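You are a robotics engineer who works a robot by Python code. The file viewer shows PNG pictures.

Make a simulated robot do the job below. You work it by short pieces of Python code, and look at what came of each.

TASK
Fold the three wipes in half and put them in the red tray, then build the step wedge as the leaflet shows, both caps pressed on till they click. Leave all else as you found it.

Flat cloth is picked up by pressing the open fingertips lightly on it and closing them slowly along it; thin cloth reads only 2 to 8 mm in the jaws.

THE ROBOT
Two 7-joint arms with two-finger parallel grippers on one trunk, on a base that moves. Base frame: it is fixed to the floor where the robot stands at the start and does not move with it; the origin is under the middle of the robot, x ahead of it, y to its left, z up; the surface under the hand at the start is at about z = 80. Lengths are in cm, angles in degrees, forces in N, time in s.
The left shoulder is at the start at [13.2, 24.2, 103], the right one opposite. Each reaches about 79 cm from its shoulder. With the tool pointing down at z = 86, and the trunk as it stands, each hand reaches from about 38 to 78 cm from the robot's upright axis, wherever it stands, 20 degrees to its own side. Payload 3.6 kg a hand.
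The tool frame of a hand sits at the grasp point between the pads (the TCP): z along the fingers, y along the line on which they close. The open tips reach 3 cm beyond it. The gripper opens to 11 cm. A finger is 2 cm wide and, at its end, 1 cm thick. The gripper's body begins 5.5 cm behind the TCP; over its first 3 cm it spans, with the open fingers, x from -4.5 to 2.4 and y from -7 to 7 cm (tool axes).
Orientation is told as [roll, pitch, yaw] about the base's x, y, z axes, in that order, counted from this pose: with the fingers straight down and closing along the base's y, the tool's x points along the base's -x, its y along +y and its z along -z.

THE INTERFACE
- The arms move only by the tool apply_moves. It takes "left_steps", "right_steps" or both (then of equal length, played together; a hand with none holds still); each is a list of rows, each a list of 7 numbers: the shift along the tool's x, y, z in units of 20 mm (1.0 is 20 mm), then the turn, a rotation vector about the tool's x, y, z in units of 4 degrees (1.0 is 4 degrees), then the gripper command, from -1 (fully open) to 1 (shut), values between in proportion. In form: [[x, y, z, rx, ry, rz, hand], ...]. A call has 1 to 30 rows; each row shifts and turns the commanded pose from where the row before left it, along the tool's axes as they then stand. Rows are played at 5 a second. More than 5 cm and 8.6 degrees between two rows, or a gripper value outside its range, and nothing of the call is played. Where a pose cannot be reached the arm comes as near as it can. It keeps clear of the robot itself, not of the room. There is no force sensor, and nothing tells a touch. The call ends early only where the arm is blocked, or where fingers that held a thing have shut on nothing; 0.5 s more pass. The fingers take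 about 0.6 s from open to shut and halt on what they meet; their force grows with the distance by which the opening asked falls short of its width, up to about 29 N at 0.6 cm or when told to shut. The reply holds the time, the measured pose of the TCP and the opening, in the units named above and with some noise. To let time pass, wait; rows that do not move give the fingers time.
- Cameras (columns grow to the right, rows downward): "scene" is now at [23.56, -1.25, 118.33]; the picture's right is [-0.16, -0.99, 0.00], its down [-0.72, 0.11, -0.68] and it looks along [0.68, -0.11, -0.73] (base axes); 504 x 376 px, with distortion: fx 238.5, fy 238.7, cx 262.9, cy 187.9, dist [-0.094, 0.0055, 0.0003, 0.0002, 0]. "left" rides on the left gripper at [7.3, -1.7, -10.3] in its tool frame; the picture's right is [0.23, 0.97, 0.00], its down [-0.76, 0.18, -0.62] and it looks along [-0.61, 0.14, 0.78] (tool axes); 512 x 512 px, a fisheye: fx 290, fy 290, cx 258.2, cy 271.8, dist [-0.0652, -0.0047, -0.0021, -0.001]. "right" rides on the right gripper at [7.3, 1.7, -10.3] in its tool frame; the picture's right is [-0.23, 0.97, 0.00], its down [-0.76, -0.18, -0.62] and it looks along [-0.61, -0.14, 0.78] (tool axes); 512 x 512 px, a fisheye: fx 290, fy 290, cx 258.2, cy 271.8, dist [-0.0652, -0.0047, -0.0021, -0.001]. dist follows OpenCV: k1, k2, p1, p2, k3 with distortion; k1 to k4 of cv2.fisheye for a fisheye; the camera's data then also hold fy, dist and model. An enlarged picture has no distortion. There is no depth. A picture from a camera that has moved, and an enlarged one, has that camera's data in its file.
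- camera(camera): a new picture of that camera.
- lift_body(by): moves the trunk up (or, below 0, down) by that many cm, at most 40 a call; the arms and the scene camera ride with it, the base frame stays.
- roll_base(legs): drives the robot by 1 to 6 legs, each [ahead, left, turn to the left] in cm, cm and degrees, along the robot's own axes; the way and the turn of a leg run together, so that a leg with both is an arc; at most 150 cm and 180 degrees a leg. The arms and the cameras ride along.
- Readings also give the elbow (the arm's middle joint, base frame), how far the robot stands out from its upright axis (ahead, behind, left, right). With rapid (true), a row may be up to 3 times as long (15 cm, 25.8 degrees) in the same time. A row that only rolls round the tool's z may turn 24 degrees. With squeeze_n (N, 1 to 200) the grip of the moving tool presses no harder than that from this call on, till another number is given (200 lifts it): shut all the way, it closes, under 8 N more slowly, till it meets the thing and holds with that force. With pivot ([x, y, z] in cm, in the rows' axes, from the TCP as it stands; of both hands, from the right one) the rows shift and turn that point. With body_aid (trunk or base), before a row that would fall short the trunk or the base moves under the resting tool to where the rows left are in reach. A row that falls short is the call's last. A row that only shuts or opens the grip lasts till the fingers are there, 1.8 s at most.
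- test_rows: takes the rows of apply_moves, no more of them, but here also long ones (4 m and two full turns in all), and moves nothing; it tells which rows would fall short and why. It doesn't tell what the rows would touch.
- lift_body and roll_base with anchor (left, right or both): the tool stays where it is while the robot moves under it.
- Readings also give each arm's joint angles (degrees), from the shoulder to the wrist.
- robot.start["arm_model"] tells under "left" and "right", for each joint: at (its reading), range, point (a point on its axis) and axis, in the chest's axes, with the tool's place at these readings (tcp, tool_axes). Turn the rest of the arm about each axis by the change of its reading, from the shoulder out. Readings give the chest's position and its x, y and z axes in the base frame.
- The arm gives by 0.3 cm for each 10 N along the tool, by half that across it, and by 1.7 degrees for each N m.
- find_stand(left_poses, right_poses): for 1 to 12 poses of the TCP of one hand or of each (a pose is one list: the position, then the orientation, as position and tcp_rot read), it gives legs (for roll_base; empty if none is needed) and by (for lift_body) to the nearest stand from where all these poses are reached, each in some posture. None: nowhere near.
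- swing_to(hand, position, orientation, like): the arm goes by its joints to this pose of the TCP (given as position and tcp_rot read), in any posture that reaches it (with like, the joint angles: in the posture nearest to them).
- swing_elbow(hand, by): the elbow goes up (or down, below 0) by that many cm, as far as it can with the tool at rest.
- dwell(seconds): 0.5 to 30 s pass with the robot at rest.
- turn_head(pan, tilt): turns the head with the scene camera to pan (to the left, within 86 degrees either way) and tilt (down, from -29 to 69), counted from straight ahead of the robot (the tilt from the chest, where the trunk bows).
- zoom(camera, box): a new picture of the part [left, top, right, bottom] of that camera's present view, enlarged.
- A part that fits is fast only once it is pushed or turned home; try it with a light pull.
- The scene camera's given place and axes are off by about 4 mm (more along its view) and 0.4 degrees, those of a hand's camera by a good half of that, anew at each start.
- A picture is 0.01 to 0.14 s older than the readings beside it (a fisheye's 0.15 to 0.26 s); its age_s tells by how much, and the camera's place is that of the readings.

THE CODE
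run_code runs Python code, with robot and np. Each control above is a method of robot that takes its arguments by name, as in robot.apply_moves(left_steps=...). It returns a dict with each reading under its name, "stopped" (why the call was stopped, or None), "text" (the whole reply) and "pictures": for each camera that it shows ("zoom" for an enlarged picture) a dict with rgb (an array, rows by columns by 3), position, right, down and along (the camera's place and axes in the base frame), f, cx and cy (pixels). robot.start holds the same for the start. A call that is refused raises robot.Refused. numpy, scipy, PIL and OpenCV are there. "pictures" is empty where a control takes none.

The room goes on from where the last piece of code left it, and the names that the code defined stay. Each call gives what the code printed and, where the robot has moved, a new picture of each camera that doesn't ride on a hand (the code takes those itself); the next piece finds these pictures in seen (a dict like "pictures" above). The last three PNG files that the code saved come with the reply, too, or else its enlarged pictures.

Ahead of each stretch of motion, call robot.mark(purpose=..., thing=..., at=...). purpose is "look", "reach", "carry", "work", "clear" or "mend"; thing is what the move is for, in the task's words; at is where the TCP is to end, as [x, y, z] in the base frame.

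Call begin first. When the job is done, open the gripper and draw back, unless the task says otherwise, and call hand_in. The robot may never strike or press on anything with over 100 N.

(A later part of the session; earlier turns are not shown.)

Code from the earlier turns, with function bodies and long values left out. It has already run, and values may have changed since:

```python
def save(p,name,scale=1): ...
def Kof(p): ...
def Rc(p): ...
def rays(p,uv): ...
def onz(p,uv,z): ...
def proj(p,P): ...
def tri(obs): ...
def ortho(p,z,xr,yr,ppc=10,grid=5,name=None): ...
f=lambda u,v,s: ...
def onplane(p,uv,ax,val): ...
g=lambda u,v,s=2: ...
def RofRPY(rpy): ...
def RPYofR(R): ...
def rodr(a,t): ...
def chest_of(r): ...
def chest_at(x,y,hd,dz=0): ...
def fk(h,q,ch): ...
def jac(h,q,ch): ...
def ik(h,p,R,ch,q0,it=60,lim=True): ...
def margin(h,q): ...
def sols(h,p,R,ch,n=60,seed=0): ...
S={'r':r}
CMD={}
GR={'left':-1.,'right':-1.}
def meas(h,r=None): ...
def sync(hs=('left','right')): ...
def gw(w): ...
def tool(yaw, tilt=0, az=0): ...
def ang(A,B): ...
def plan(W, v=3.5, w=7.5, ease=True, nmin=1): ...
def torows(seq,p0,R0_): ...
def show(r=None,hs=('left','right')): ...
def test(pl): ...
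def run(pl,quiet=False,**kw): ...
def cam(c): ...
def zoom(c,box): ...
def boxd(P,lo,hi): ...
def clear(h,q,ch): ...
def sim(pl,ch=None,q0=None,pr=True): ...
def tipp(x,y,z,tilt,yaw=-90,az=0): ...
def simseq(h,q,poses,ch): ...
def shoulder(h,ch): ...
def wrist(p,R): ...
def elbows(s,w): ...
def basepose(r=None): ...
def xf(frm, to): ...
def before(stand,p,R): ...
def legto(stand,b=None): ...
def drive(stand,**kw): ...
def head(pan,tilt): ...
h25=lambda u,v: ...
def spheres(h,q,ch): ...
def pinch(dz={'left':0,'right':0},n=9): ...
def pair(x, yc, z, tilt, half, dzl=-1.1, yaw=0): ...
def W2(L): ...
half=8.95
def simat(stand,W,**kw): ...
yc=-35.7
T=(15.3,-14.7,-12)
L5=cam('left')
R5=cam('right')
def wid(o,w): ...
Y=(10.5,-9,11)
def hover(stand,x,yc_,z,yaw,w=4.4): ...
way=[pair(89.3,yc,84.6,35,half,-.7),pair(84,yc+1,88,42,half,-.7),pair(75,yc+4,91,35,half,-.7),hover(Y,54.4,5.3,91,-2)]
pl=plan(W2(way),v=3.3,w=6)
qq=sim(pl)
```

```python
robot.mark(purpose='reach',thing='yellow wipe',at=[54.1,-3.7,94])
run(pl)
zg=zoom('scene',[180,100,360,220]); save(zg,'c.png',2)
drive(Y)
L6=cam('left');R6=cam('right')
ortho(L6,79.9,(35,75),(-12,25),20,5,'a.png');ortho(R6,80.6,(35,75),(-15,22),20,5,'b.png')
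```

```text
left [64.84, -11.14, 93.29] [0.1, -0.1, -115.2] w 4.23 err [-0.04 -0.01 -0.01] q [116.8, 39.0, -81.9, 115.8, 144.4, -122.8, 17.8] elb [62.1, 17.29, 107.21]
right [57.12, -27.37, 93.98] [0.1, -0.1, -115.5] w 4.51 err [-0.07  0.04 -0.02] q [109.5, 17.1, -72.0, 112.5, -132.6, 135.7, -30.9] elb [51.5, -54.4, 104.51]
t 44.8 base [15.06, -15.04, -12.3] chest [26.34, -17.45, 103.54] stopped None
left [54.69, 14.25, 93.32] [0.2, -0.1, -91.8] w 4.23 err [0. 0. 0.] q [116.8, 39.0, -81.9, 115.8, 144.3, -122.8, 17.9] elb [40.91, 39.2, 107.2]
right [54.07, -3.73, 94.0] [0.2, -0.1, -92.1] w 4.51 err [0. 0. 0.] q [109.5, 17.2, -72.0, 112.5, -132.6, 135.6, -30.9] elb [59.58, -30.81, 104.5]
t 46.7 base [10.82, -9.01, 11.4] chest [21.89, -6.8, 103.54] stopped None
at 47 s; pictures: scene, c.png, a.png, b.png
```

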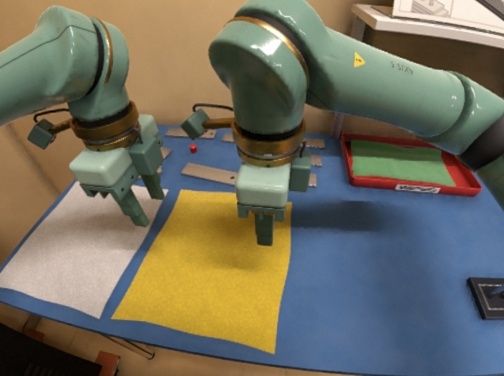

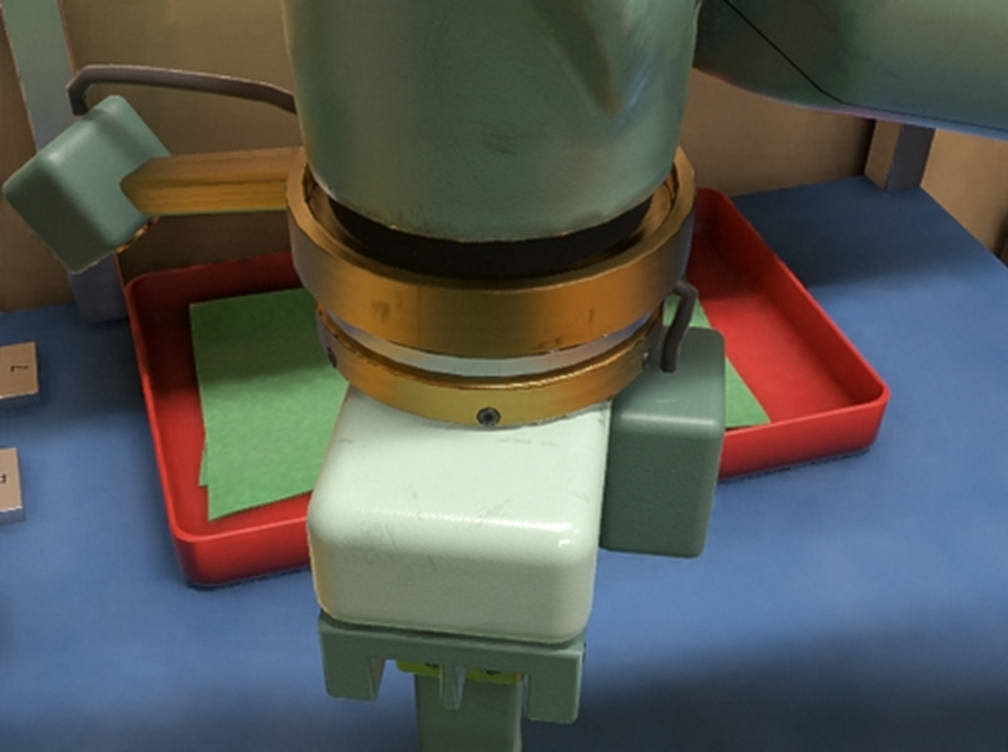

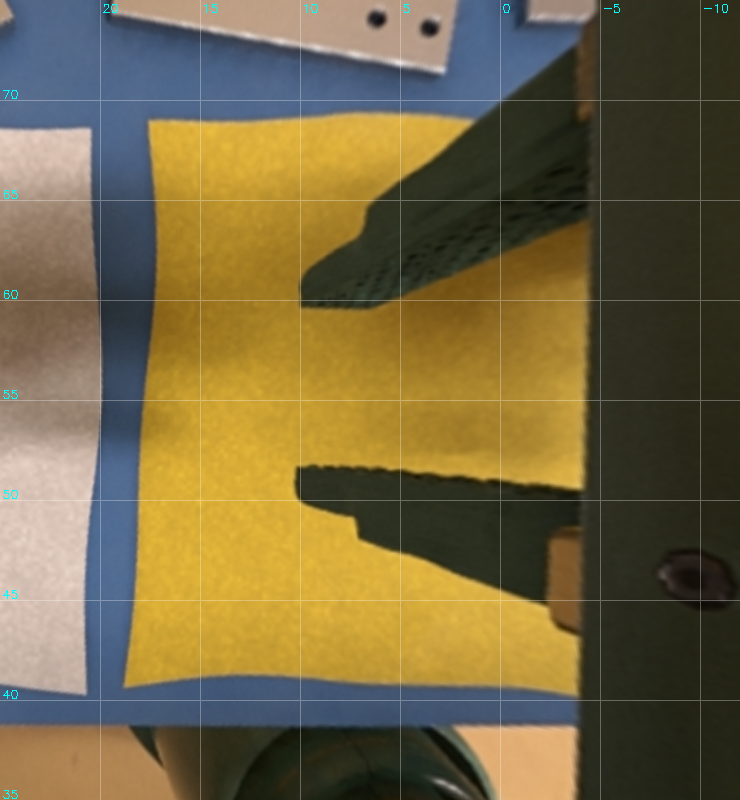

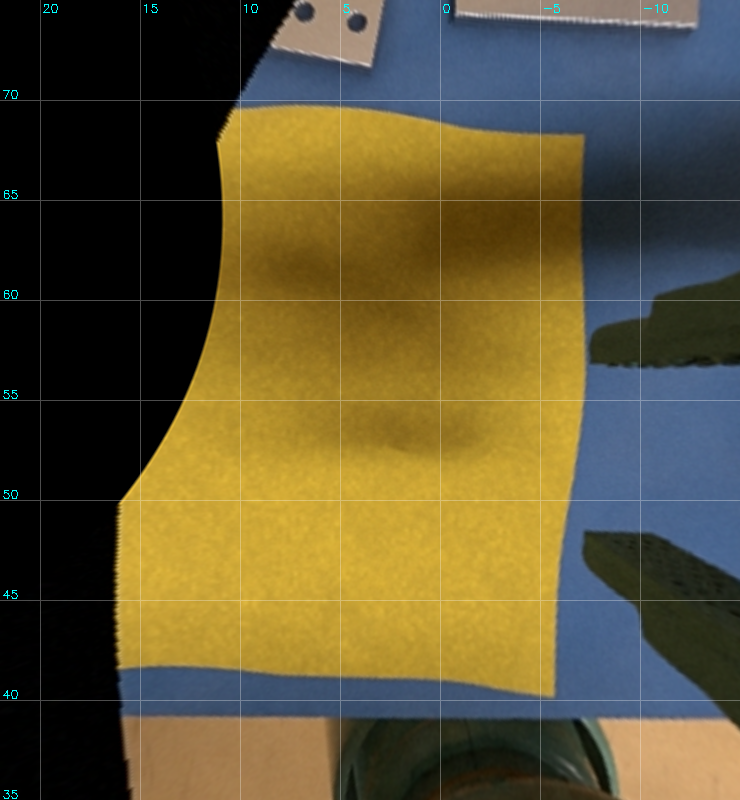

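```python
def descend(pL,pR,yw,zl=82.66,zr=83.34,w=4.4):
    pl=plan({'left':[([*pL,zl+1.3],tool(yw),w),([*pL,zl],None,None)],'right':[([*pR,zr+1.3],tool(yw),w),([*pR,zr],None,None)]},v=2.0)
    sim(pl); return run(pl)
def pinch2(n=12):
    hs=('left','right'); dz={h:0 for h in hs}
    for k in range(3):
        try:
            pinch(dz,n); return
        except RuntimeError:
            for h in hs:
                GR[h]=gw(S['r'][h+'_gripper_width']); dz[h]=-.2
            n=max(3,int(max(S['r'][h+'_gripper_width'] for h in hs)/.4))
descend([54.35,14.3],[53.75,-3.6],-91.9)
```

```text
sim left q [ 100.   40.  -82.  119.  124. -117.   15.] elb [41. 40. 99.] minmargin 21 err 0.01 {}
 sim right q [  96.   19.  -79.  116. -142.  126.  -26.] elb [ 59. -32.  97.] minmargin 22 err 0.0 {}
left [54.36, 14.18, 82.92] [-0.2, -0.2, -91.9] w 4.23 err [ 0.01 -0.12  0.26] q [100.8, 40.2, -83.3, 119.1, 124.7, -115.7, 14.0] elb [40.7, 39.7, 99.9]
right [53.71, -3.63, 83.54] [0.0, 0.1, -91.9] w 4.23 err [-0.04 -0.03  0.2 ] q [96.5, 18.6, -79.0, 116.1, -141.7, 126.3, -26.0] elb [59.1, -31.58, 97.31]
t 48.9 base [10.83, -9.03, 11.3] chest [21.8, -6.9, 103.56] stopped None
at 49 s; pictures: scene
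```

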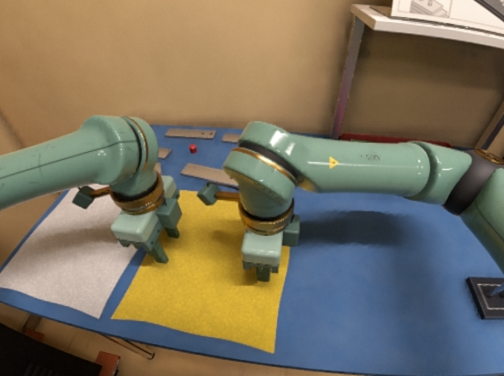

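```python
robot.mark(purpose='work',thing='yellow wipe',at=[53.7,-3.6,83.5])
pinch2()
L7=cam('left');R7=cam('right')
ortho(L7,79.9,(35,75),(0,25),20,5,'a.png');ortho(R7,80.6,(35,75),(-12,13),20,5,'b.png')
```

```text
time: 53.5
left_position: [54.33, 14.15, 82.94]
left_tcp_rot: [-0.1, -0.1, -92.1]
left_gripper_width: 0.21
left_joint angles: [101.0, 40.1, -83.4, 119.3, 124.7, -115.7, 14.1]
left_elbow: [40.7, 39.7, 100.0]
right_position: [53.72, -3.62, 83.55]
right_tcp_rot: [0.1, -0.2, -91.9]
right_gripper_width: 0.28
right_joint angles: [96.9, 18.4, -79.3, 116.1, -141.5, 126.4, -25.8]
right_elbow: [59.21, -31.51, 97.41]
left joints allow a turn about the tool's z of: [210.0, -190.0]
right joints allow a turn about the tool's z of: [210.0, -160.0]
trunk travel left (down, up): [-14.9, 61.4]
robot x, y, heading: [10.84, -9.03, 11.3]
stands out: [54.0, 33.0, 48.0, 37.0]
chest position: [21.88, -6.87, 103.53]
chest axes: [[0.9317, 0.1818, -0.3144], [-0.1915, 0.9815, 0.0], [0.3086, 0.0602, 0.9493]]
head pan, tilt: [-5.1, 44.9]
stopped in row 11 (left hand): the held thing left the tool; the commanded pose is now the measured one
left [54.35, 14.15, 82.92] [-0.1, -0.1, -92.1] w 0.21 err [0.02 0.   0.18] q [100.9, 40.1, -83.4, 119.2, 124.6, -115.7, 14.0] elb [40.68, 39.59, 100.0]
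right [53.72, -3.62, 83.54] [0.1, -0.1, -91.9] w 0.21 err [0.   0.   0.19] q [96.8, 18.5, -79.3, 115.9, -141.5, 126.2, -25.9] elb [59.09, -31.5, 97.39]
t 54.5 base [10.84, -9.03, 11.3] chest [21.83, -6.89, 103.56] stopped None
at 55 s; pictures: scene, a.png, b.png
```

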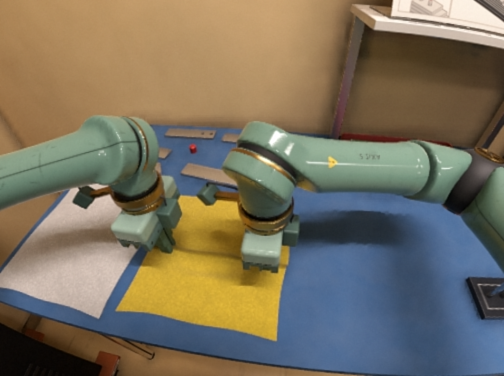

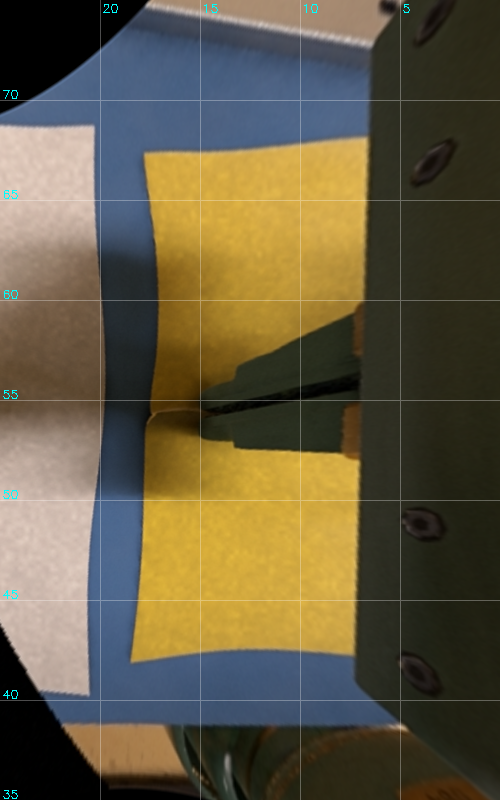

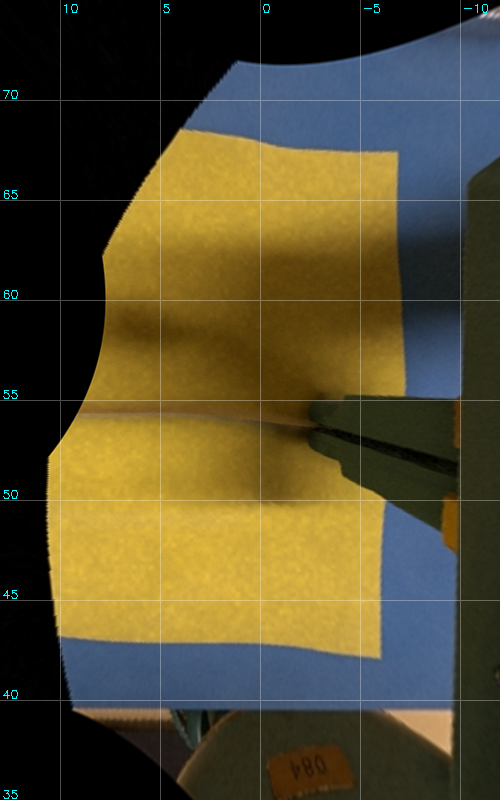

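```python
half=8.92
robot.mark(purpose='work',thing='yellow wipe',at=[56,-3.6,98.5])
pl=plan(W2([pair(54.05,5.27,84,0,half,-.65,-2),pair(54.3,5.27,91,3,half,-.65,-2),pair(56.5,5.0,96,17,half,-.65,-2)]),v=1.7,w=4)
sim(pl); run(pl)
save(cam('left'),'a.png',1.5);save(cam('right'),'b.png',1.5)
way=[pair(72,yc,95.3,38,half,-.65),pair(77,yc,94,44,half,-.65),pair(81.5,yc,90.8,45,half,-.65),pair(85.5,yc,86.6,40,half,-.65),pair(89.2,yc,82.5,24,half,-.65)]
Rz,t=xf(basepose(),T); print([Rz@CMD[h][0]+t for h in CMD])
simat(T,W2(way),v=2)
```

```text
sim left q [ 120.   41.  -76.  122.  134. -120.   19.] elb [ 40.  40. 109.] minmargin 22 err 0.01 {}
 sim right q [ 122.   16.  -75.  116. -138.  137.  -30.] elb [ 59. -31. 111.] minmargin 23 err 0.01 {}
left [55.99, 13.96, 98.15] [17.0, 0.0, -92.1] w 0.21 err [ 0.06  0.01 -0.07] q [121.4, 41.4, -77.4, 122.2, 134.1, -118.8, 18.5] elb [39.59, 40.0, 109.29]
right [55.37, -3.91, 98.86] [17.0, 0.0, -92.0] w 0.21 err [ 0.06 -0.03 -0.01] q [123.3, 16.8, -76.7, 115.8, -135.2, 134.5, -28.1] elb [58.51, -30.8, 111.49]
t 57.3 base [10.84, -9.03, 11.3] chest [21.93, -6.86, 103.52] stopped None
[array([ 65.8 , -11.44,  98.22]), array([ 58.18, -27.56,  98.87])]
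 sim left q [105.  -1. -86.  46.  92. -94.  -1.] elb [ 63.  -4. 102.] minmargin 22 err 0.0 {'shelf': 3.9, 'leg': 4.7, 'wall': 4.1, 'leaflet': 5.9}
 sim right q [ 105.   14.  -81.   47. -131.   84.  -92.] elb [ 52. -52. 101.] minmargin 15 err 0.0 {'cab': 3.0, 'shelf': 3.3, 'wall': 4.1, 'leaflet': 5.3}
at 59 s; pictures: scene, a.png, b.png
```

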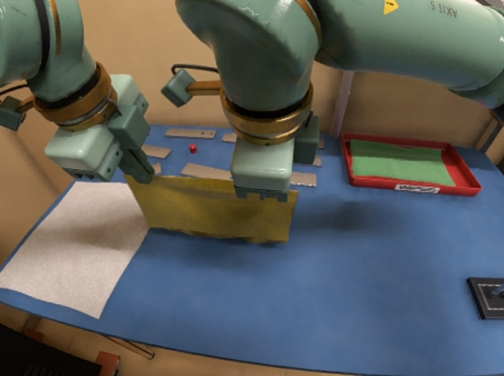

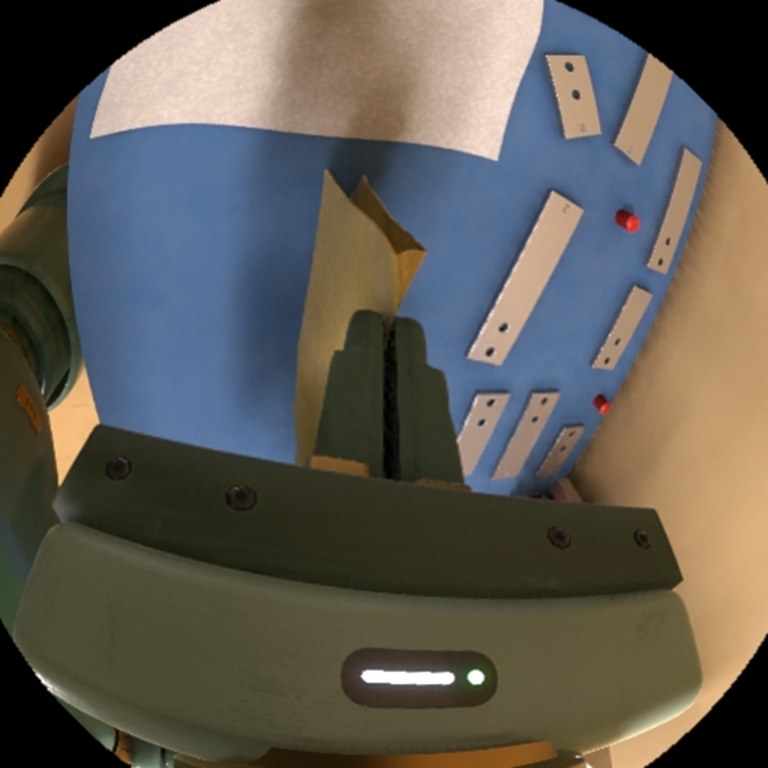

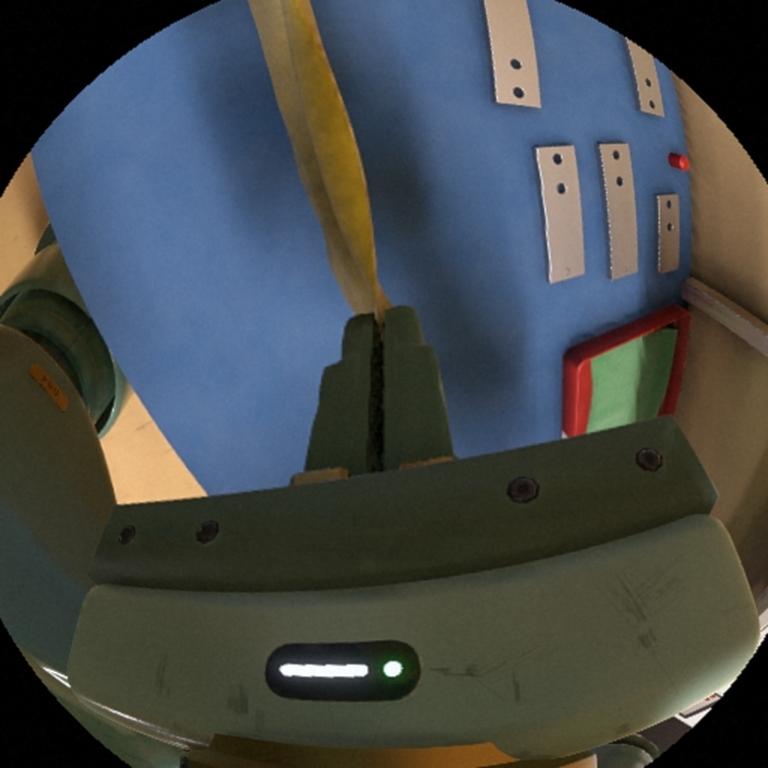

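```python
L8=cam('left');R8=cam('right')
def spacing(pl): d=[np.linalg.norm((a[0]+3*a[1][:,2])-(b[0]+3*b[1][:,2])) for a,b in zip(pl['left'],pl['right'])]; return round(min(d),2),round(max(d),2)
def midway(o2,fr,half,dzl):
    tl=CMD['left'][0]+3*CMD['left'][1][:,2]; tr=CMD['right'][0]+3*CMD['right'][1][:,2]; c=(tl+tr)/2; d=tl-tr
    a=np.array([c[0],c[1],tr[2],ang(CMD['right'][1],tool(-90+np.degrees(np.arctan2(-d[0],d[1])))),np.degrees(np.arctan2(-d[0],d[1]))]); b=np.array(o2,float)
    return [pair(*(a+(b-a)*s)[:4],half,dzl,(a+(b-a)*s)[4]) for s in fr]
robot.mark(purpose='carry',thing='yellow wipe',at=[88,-44.6,85.2])
drive(T)
pl=plan(W2(midway([72,yc,95.3,38,0],[.33,.67],half,-.65)+way),v=1.9,w=4.5); print(spacing(pl)); test(pl); sim(pl)
assert spacing(pl)[1]<2*half+.35
run(pl)
save(cam('left'),'a.png',2);save(cam('right'),'b.png',2); save(zoom('scene',[180,100,360,220]),'c.png',2)
```

```text
left [65.78, -11.09, 98.13] [17.0, 0.0, -115.1] w 0.21 err [0. 0. 0.] q [121.4, 41.4, -77.4, 122.3, 134.0, -118.8, 18.6] elb [61.01, 19.38, 109.3]
right [58.19, -27.3, 98.82] [17.0, 0.0, -115.0] w 0.21 err [0. 0. 0.] q [123.2, 16.7, -76.7, 115.8, -135.2, 134.5, -28.1] elb [50.6, -53.2, 111.51]
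t 61.4 base [14.67, -14.63, -11.6] chest [26.29, -16.9, 103.52] stopped None
(np.float64(17.85), np.float64(17.9))
25 rows: every row is in reach
 sim left q [105.  -1. -85.  45.  92. -95.  -1.] elb [ 63.  -4. 101.] minmargin 22 err 0.01 {'shelf': 4.0, 'leg': 4.7, 'wall': 4.1}
 sim right q [ 105.   14.  -82.   47. -130.   84.  -92.] elb [ 52. -52. 101.] minmargin 15 err 0.0 {'cab': 3.1, 'shelf': 3.3, 'wall': 4.1, 'leaflet': 5.3}
left [87.98, -26.66, 84.54] [23.9, -0.1, -89.9] w 0.21 err [ 0.    0.12 -0.05] q [105.0, -1.1, -84.7, 46.0, 91.8, -95.0, -0.8] elb [62.82, -3.49, 101.5]
right [87.98, -44.54, 85.26] [24.3, 0.0, -90.2] w 0.21 err [0.   0.08 0.02] q [105.0, 14.4, -82.4, 48.0, -130.1, 83.4, -91.2] elb [52.18, -52.2, 101.61]
t 67.5 base [14.66, -14.62, -11.5] chest [26.29, -16.86, 103.55] stopped None
at 68 s; pictures: scene, a.png, b.png, c.png
```

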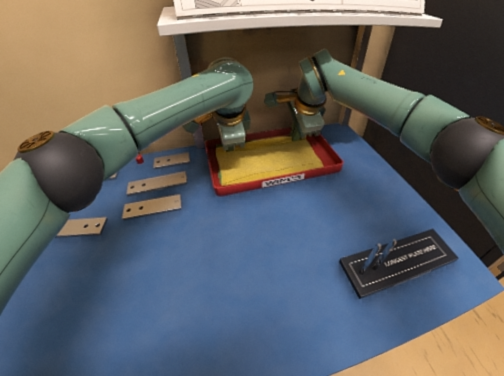

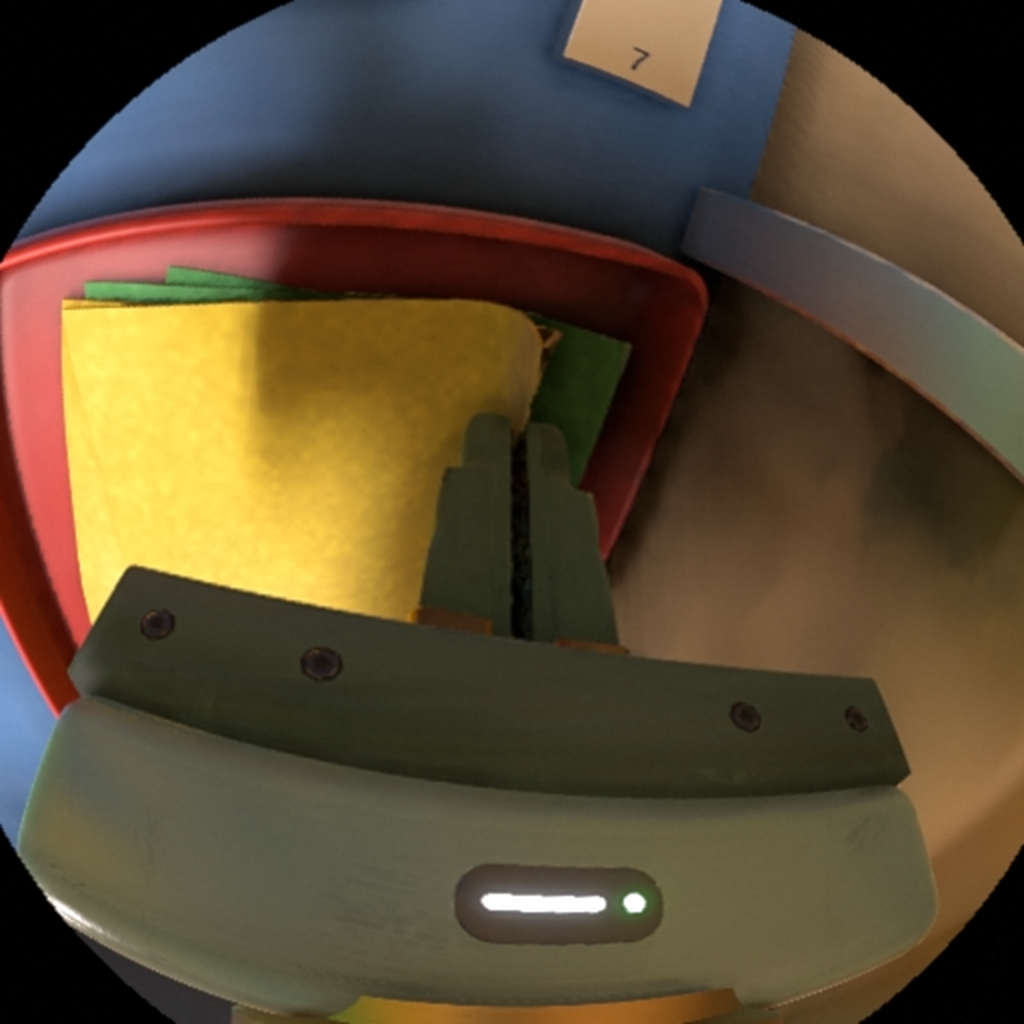

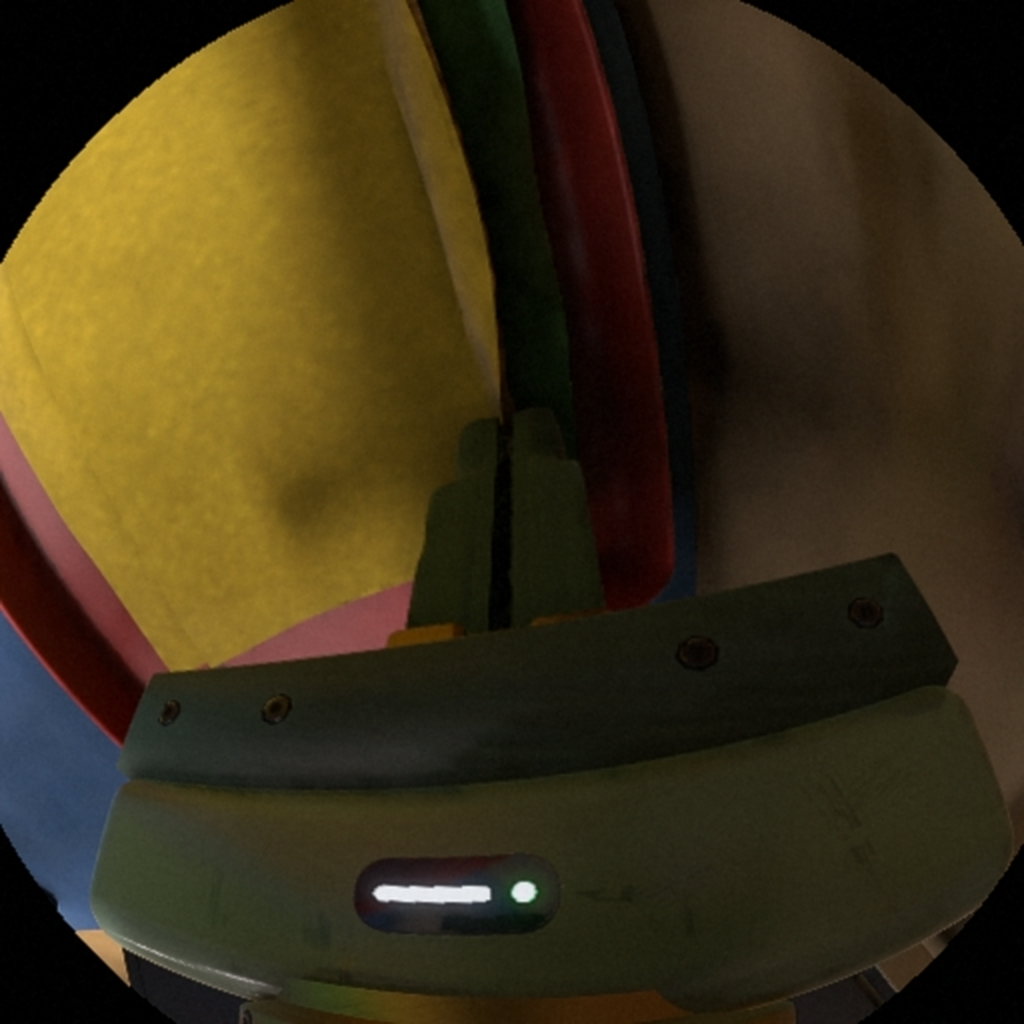

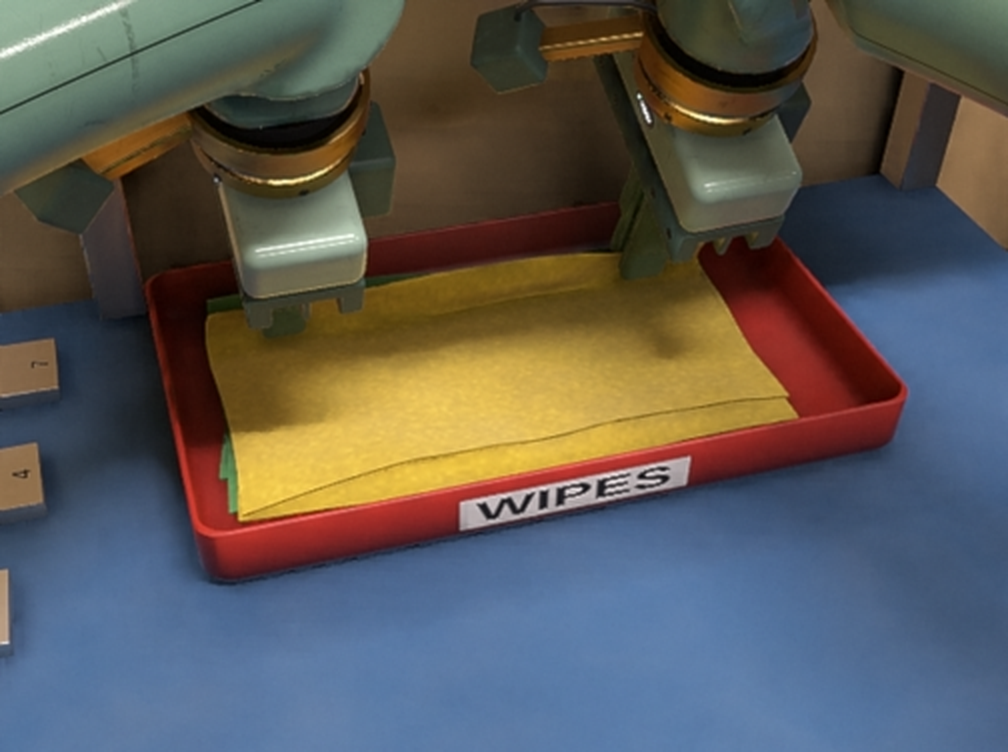

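```python
robot.mark(purpose='clear',thing='yellow wipe',at=[89.2,-44.6,85.7])
pl=plan(W2([wid(pair(89.9,yc,82.8,26,half,-.65),1.5),wid(pair(90.7,yc,83.1,29,half,-.65),1.5)]),v=.5,w=2,ease=False); run(pl)
save(cam('left'),'a.png',1.5); save(zoom('scene',[180,100,360,220]),'c.png',2)
Wh=(14,-8,31)
way=[pair(89.3,yc,84.8,35,half,-.7),pair(84,yc+1,88,42,half,-.7),pair(75,yc+5,91,33,half,-.7,-8),hover(Wh,54.6,32.6,91,0)]
pl=plan(W2(way),v=3.3,w=6); test(pl); qq=sim(pl); print(spacing(pl), way[-1]['left'][0],way[-1]['right'][0])
for h,y in(('left',41.6),('right',23.6)): simseq(h,qq[h],[('hover',tipp(54.5,y,91,0)),('pick',tipp(54.5,y,80.3,0)),('lift',tipp(56,y,96,15))],chest_at(*Wh))
```

```text
left [89.29, -26.72, 85.09] [28.7, -0.1, -89.9] w 1.5 err [0.04 0.06 0.02] q [105.4, -1.0, -85.8, 46.2, 87.0, -91.3, -0.8] elb [62.79, -3.49, 101.6]
right [89.27, -44.52, 85.71] [28.8, 0.2, -90.1] w 1.5 err [ 0.02  0.1  -0.01] q [104.2, 14.5, -81.0, 48.2, -131.3, 78.5, -89.0] elb [52.2, -52.21, 101.2]
t 68.8 base [14.66, -14.61, -11.5] chest [26.28, -16.85, 103.55] stopped None
16 rows: every row is in reach
 sim left q [ 114.   39.  -82.   87.  140. -128.  -26.] elb [ 62.  18. 106.] minmargin 24 err 0.01 {'shelf': 1.5, 'leg': 5.1, 'wall': 4.6}
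 sim right q [ 114.   -1.  -78.   81. -133.  129.  -23.] elb [ 54. -44. 106.] minmargin 17 err 0.01 {'shelf': 3.1, 'wall': 4.6, 'leaflet': 5.5}
(np.float64(17.78), np.float64(18.01)) [78.1  -5.47 93.3 ] [ 65.94 -18.74  94.  ]
left hover [ 115.   37.  -82.   85.  140. -129.  -27.] elb [ 27.  47. 107.] m 24 e 0.0 {'screen': 4.8}
left pick [ 100.   38.  -79.   88.  123. -118.  -33.] elb [ 26.  48. 100.] m 41 e 0.0 {'screen': 4.5}
left lift [ 114.   42.  -72.   92.  131. -120.  -30.] elb [ 24.  48. 106.] m 33 e 0.0 {'screen': 3.7}
right hover [ 114.   -0.  -78.   80. -133.  129.  -24.] elb [ 63.  -3. 107.] m 23 e 0.0 {}
right pick [ 101.    1.  -82.   84. -139.  120.  -18.] elb [63. -4. 99.] m 24 e 0.0 {}
right lift [ 125.   -3.  -83.   81. -137.  133.  -24.] elb [ 61.  -3. 112.] m 20 e 0.0 {}
at 69 s; pictures: scene, a.png, c.png
```

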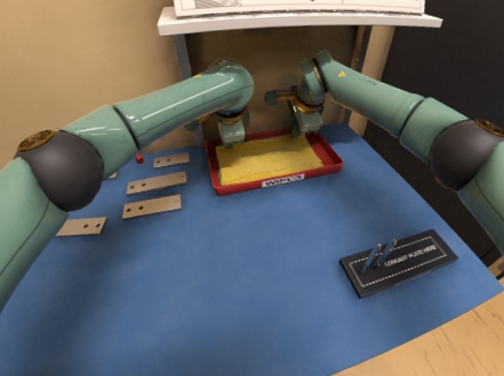

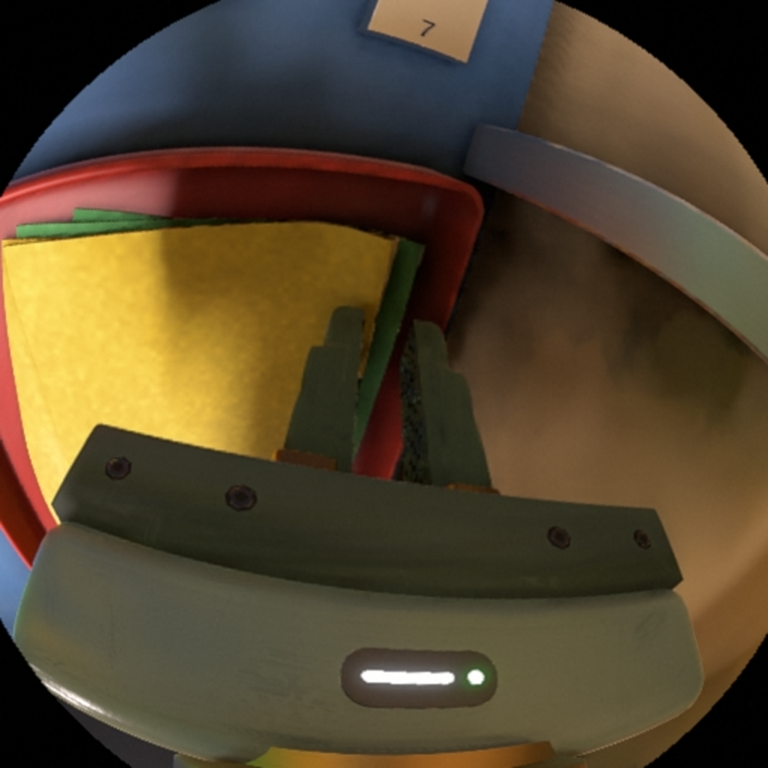

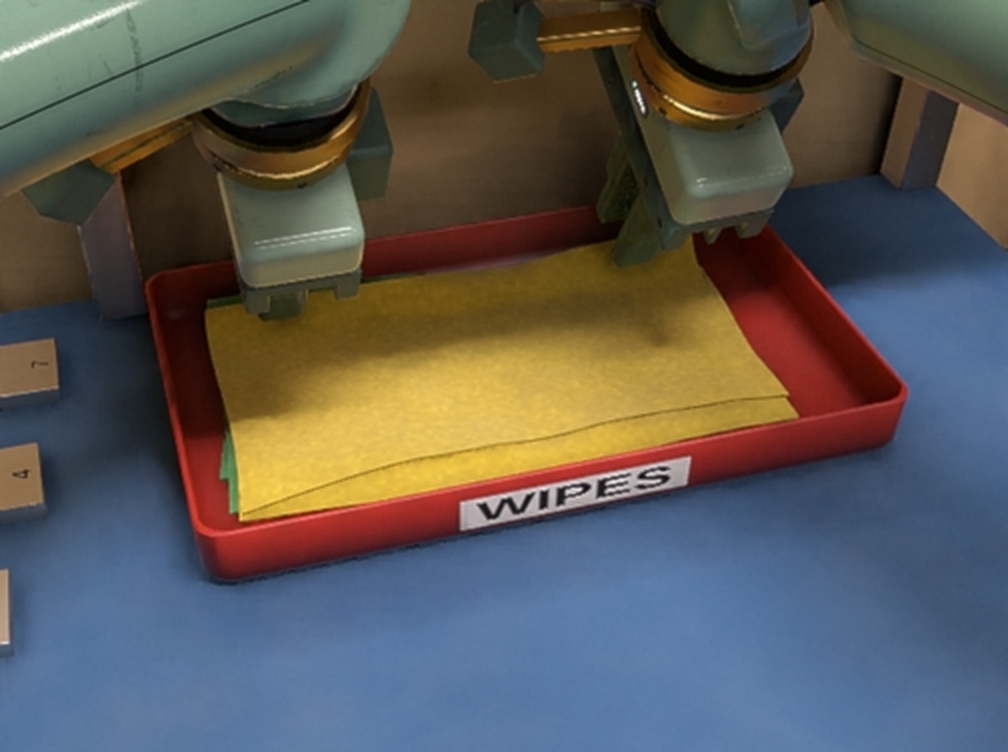

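```python
Wh=(13.7,-9.5,31)
way=[pair(89.3,yc,84.8,35,half,-.7),pair(83.5,yc+1,87.5,42,half,-.7),pair(73.5,yc+7,89.5,34,half,-.7,-10),pair(71.5,yc+17,90.5,15,half,-.7,-28),hover(Wh,54.6,32.6,91,0)]
pl=plan(W2(way),v=3.3,w=6); test(pl); qq=sim(pl); print(spacing(pl))
for h,y in(('left',41.6),('right',23.6)): simseq(h,qq[h],[('hover',tipp(54.5,y,91,0))],chest_at(*Wh))
```

```text
16 rows: every row is in reach
 sim left q [ 115.   39.  -83.   84.  139. -127.  -29.] elb [ 62.  18. 106.] minmargin 24 err 0.01 {'shelf': 4.2, 'leg': 5.1, 'wall': 4.6}
 sim right q [ 113.   -3.  -77.   76. -135.  130.  -26.] elb [ 54. -43. 106.] minmargin 13 err 0.01 {'shelf': 2.8, 'wall': 4.6, 'leaflet': 5.5}
(np.float64(17.71), np.float64(18.01))
left hover [ 116.   37.  -83.   81.  140. -127.  -30.] elb [ 27.  46. 107.] m 24 e 0.0 {'screen': 4.9}
right hover [ 113.   -3.  -78.   75. -135.  129.  -27.] elb [ 61.  -4. 106.] m 20 e 0.0 {}
at 69 s; pictures: scene
```

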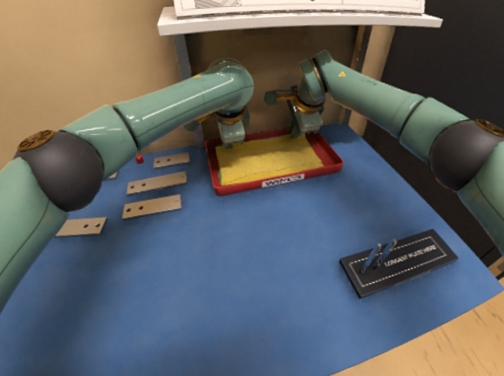

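```python
robot.mark(purpose='reach',thing='white wipe',at=[54.6,23.6,94])
run(pl)
save(zoom('scene',[180,100,360,220]),'c.png',2)
drive(Wh)
L9=cam('left');R9=cam('right')
ortho(L9,79.9,(35,80),(15,52),20,5,'a.png');ortho(R9,80.6,(35,80),(12,49),20,5,'b.png')
```

```text
left [79.32, -4.53, 93.35] [0.1, 0.0, -132.5] w 4.41 err [-0.02  0.04  0.05] q [115.9, 39.0, -84.0, 84.7, 139.4, -126.2, -29.4] elb [61.98, 18.0, 106.58]
right [67.11, -17.74, 93.94] [0.0, 0.0, -132.2] w 4.41 err [-0.07  0.1  -0.06] q [114.8, -3.0, -78.8, 76.7, -131.7, 127.6, -24.5] elb [54.11, -42.9, 106.89]
t 72.9 base [14.66, -14.61, -11.5] chest [26.36, -16.84, 103.44] stopped None
left [55.38, 40.93, 93.31] [0.2, 0.0, -90.4] w 4.41 err [0. 0. 0.] q [115.9, 39.0, -83.9, 84.7, 139.3, -126.1, -29.4] elb [27.41, 46.11, 106.5]
right [55.18, 22.97, 93.97] [0.0, 0.0, -90.2] w 4.41 err [0. 0. 0.] q [114.9, -3.0, -78.9, 76.5, -131.6, 127.5, -24.6] elb [62.18, -4.4, 106.9]
t 75.3 base [14.16, -8.85, 30.2] chest [24.23, -3.68, 103.43] stopped None
at 75 s; pictures: scene, c.png, a.png, b.png
```

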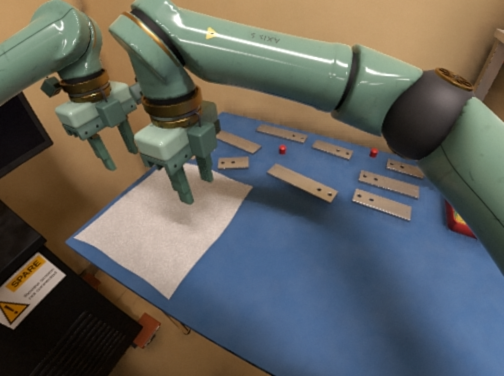

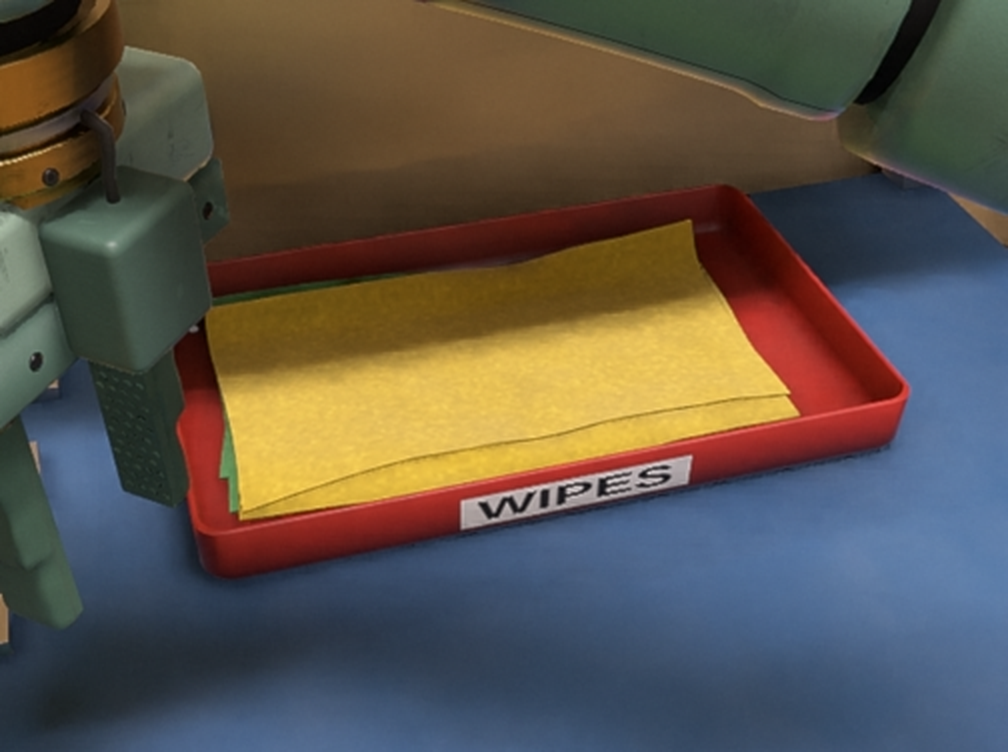

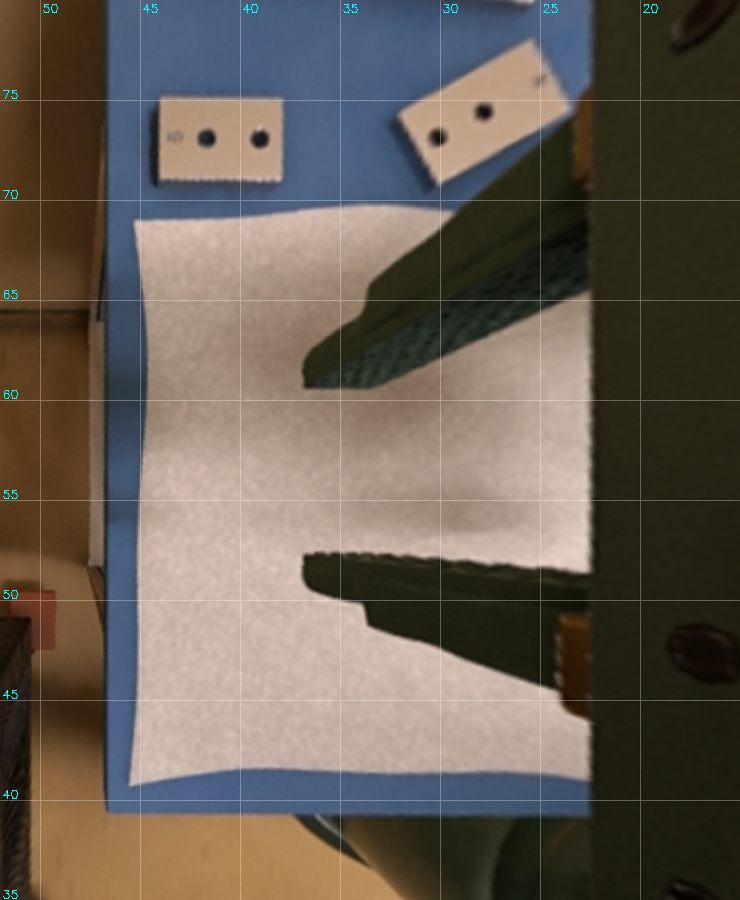

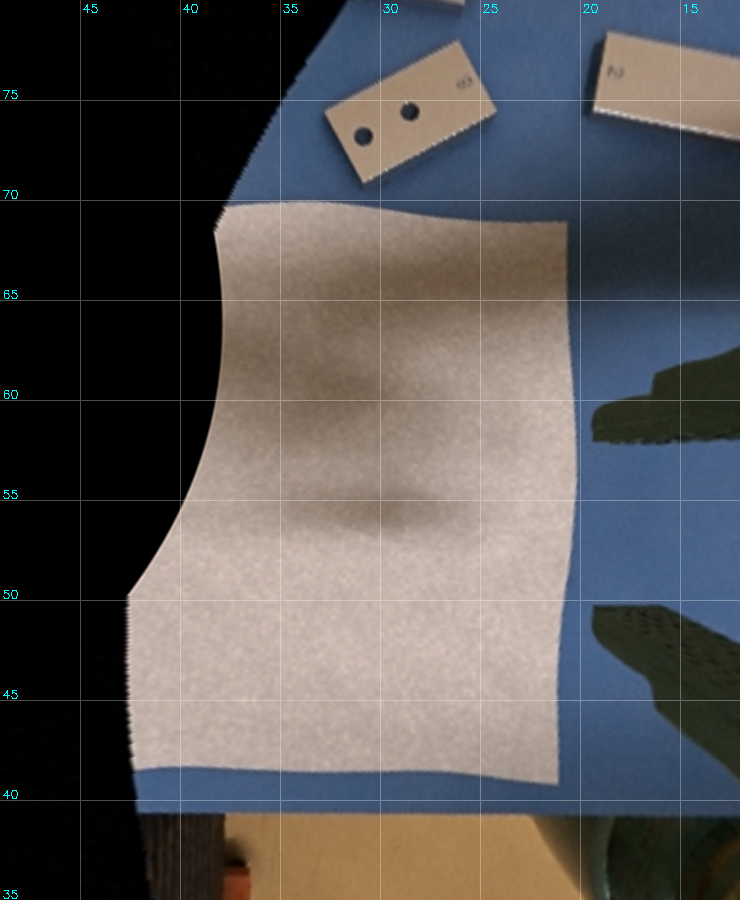

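```python
save(zoom('scene',[0,100,130,330]),'a.png',1.5)
descend([54.85,41.5],[54.7,23.65],-90.3,zl=82.7,zr=83.34)
```

```text
sim left q [ 101.   41.  -81.   88.  123. -115.  -36.] elb [ 26.  47. 100.] minmargin 26 err 0.01 {'screen': 5.1}
 sim right q [ 102.   -3.  -83.   78. -138.  118.  -19.] elb [ 62.  -4. 100.] minmargin 19 err 0.01 {}
left [54.86, 41.5, 82.86] [0.3, 0.1, -90.5] w 4.41 err [0.01 0.   0.16] q [101.3, 41.4, -81.2, 88.2, 122.5, -114.8, -36.3] elb [26.31, 46.69, 100.2]
right [54.66, 23.67, 83.62] [0.0, 0.0, -90.4] w 4.41 err [-0.04  0.02  0.28] q [103.0, -3.4, -83.7, 78.2, -136.0, 117.2, -18.0] elb [62.19, -4.2, 100.3]
t 77.1 base [14.17, -8.85, 30.1] chest [24.14, -3.71, 103.45] stopped None
at 77 s; pictures: scene, a.png
```

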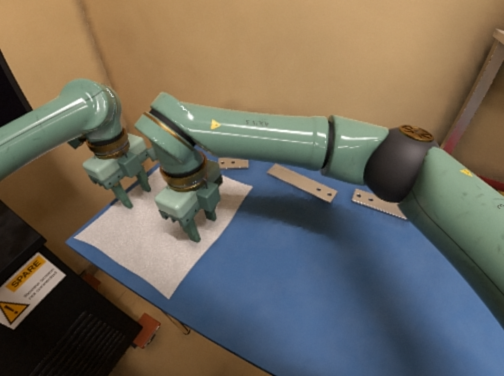

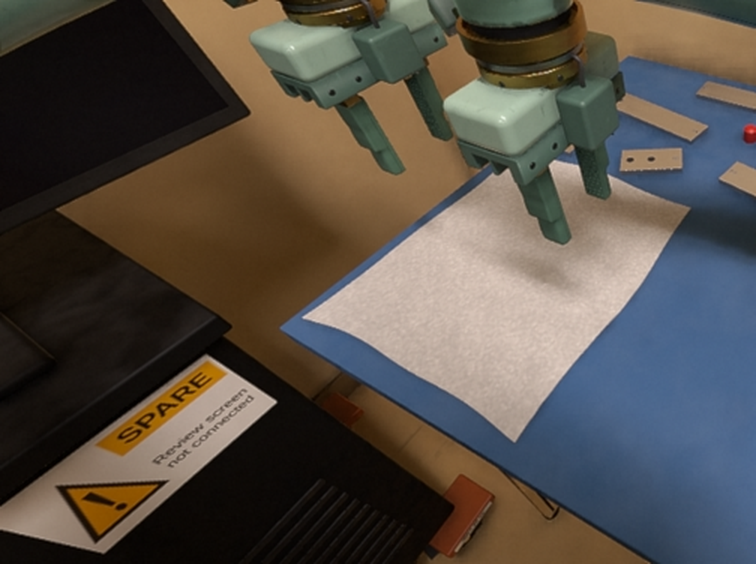

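```python
def pinch2(dz,n=12):
    hs=('left','right')
    for k in range(3):
        try:
            pinch(dz,n); return
        except RuntimeError:
            w=max(S['r'][h+'_gripper_width'] for h in hs)
            for h in hs:
                GR[h]=gw(S['r'][h+'_gripper_width']); dz[h]=-.2
            n=max(1,int(w/.4))
robot.mark(purpose='work',thing='white wipe',at=[54.7,23.7,83.6])
pinch2({'left':-.1,'right':.03})
L7=cam('left');R7=cam('right')
ortho(L7,79.85,(35,75),(27,52),20,5,'a.png');ortho(R7,80.6,(35,75),(15,40),20,5,'b.png')
```

```text
left [54.81, 41.48, 82.84] [0.2, 0.2, -90.3] w 0.21 err [-0.04 -0.02  0.24] q [101.3, 41.4, -81.4, 88.3, 122.3, -114.7, -36.0] elb [26.31, 46.69, 100.2]
right [54.63, 23.66, 83.61] [0.0, 0.0, -90.2] w 0.21 err [-0.07  0.01  0.24] q [102.2, -3.5, -82.8, 78.2, -137.6, 118.4, -18.9] elb [62.1, -4.21, 99.89]
t 82.5 base [14.17, -8.85, 30.1] chest [24.1, -3.74, 103.5] stopped None
at 83 s; pictures: scene, a.png, b.png
```

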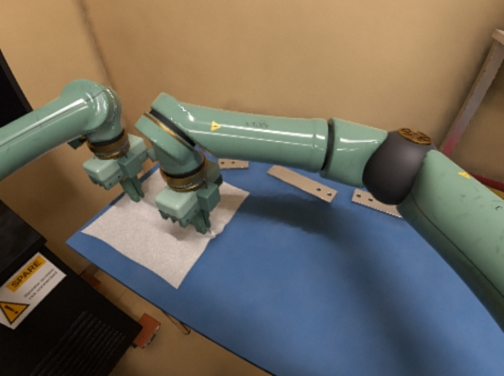

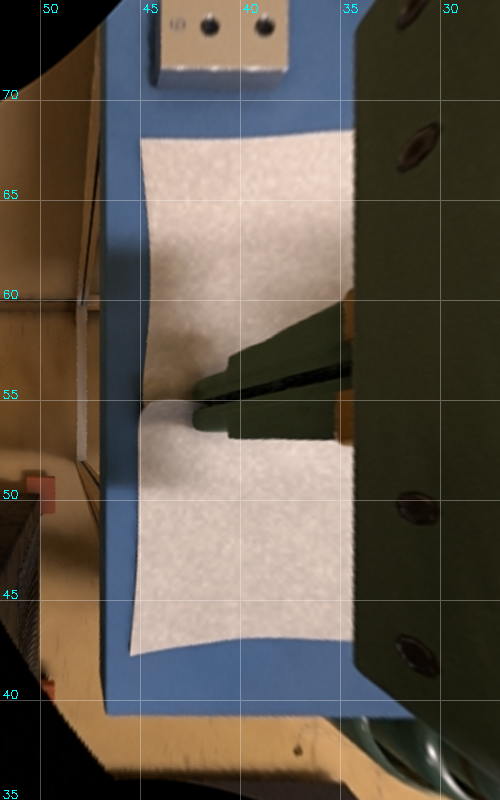

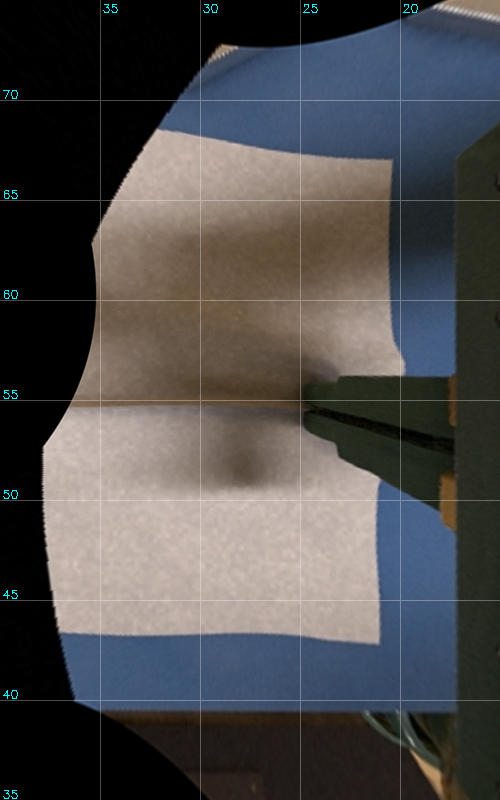

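```python
half=8.93
robot.mark(purpose='work',thing='white wipe',at=[54.5,21,98.9])
pl=plan(W2([pair(54.72,32.57,84,0,half,-.5,-.5),pair(54.7,32.4,91,3,half,-.3,-.5),pair(54.6,30,96,15,half,-.3,4)]),v=1.7,w=4)
sim(pl); run(pl)
save(cam('left'),'a.png',1.5);save(cam('right'),'b.png',1.5)
L10=cam('left');R10=cam('right')
```

```text
sim left q [ 118.   48.  -77.  101.  132. -117.  -22.] elb [ 23.  48. 107.] minmargin 27 err 0.01 {'screen': 4.2}
 sim right q [ 125.   -2.  -82.   85. -135.  131.  -25.] elb [ 61.  -5. 112.] minmargin 18 err 0.0 {}
left [53.06, 38.89, 98.55] [14.9, 0.0, -86.3] w 0.21 err [-0.14  0.04 -0.05] q [118.4, 48.3, -77.0, 101.9, 133.1, -117.3, -22.3] elb [22.48, 47.91, 107.39]
right [54.43, 20.98, 98.93] [15.1, 0.2, -86.1] w 0.21 err [-0.02 -0.06  0.03] q [126.0, -2.3, -82.4, 85.7, -134.7, 131.3, -24.0] elb [61.4, -5.39, 112.48]
t 85.9 base [14.17, -8.85, 30.1] chest [24.21, -3.67, 103.38] stopped None
at 87 s; pictures: scene, a.png, b.png
```

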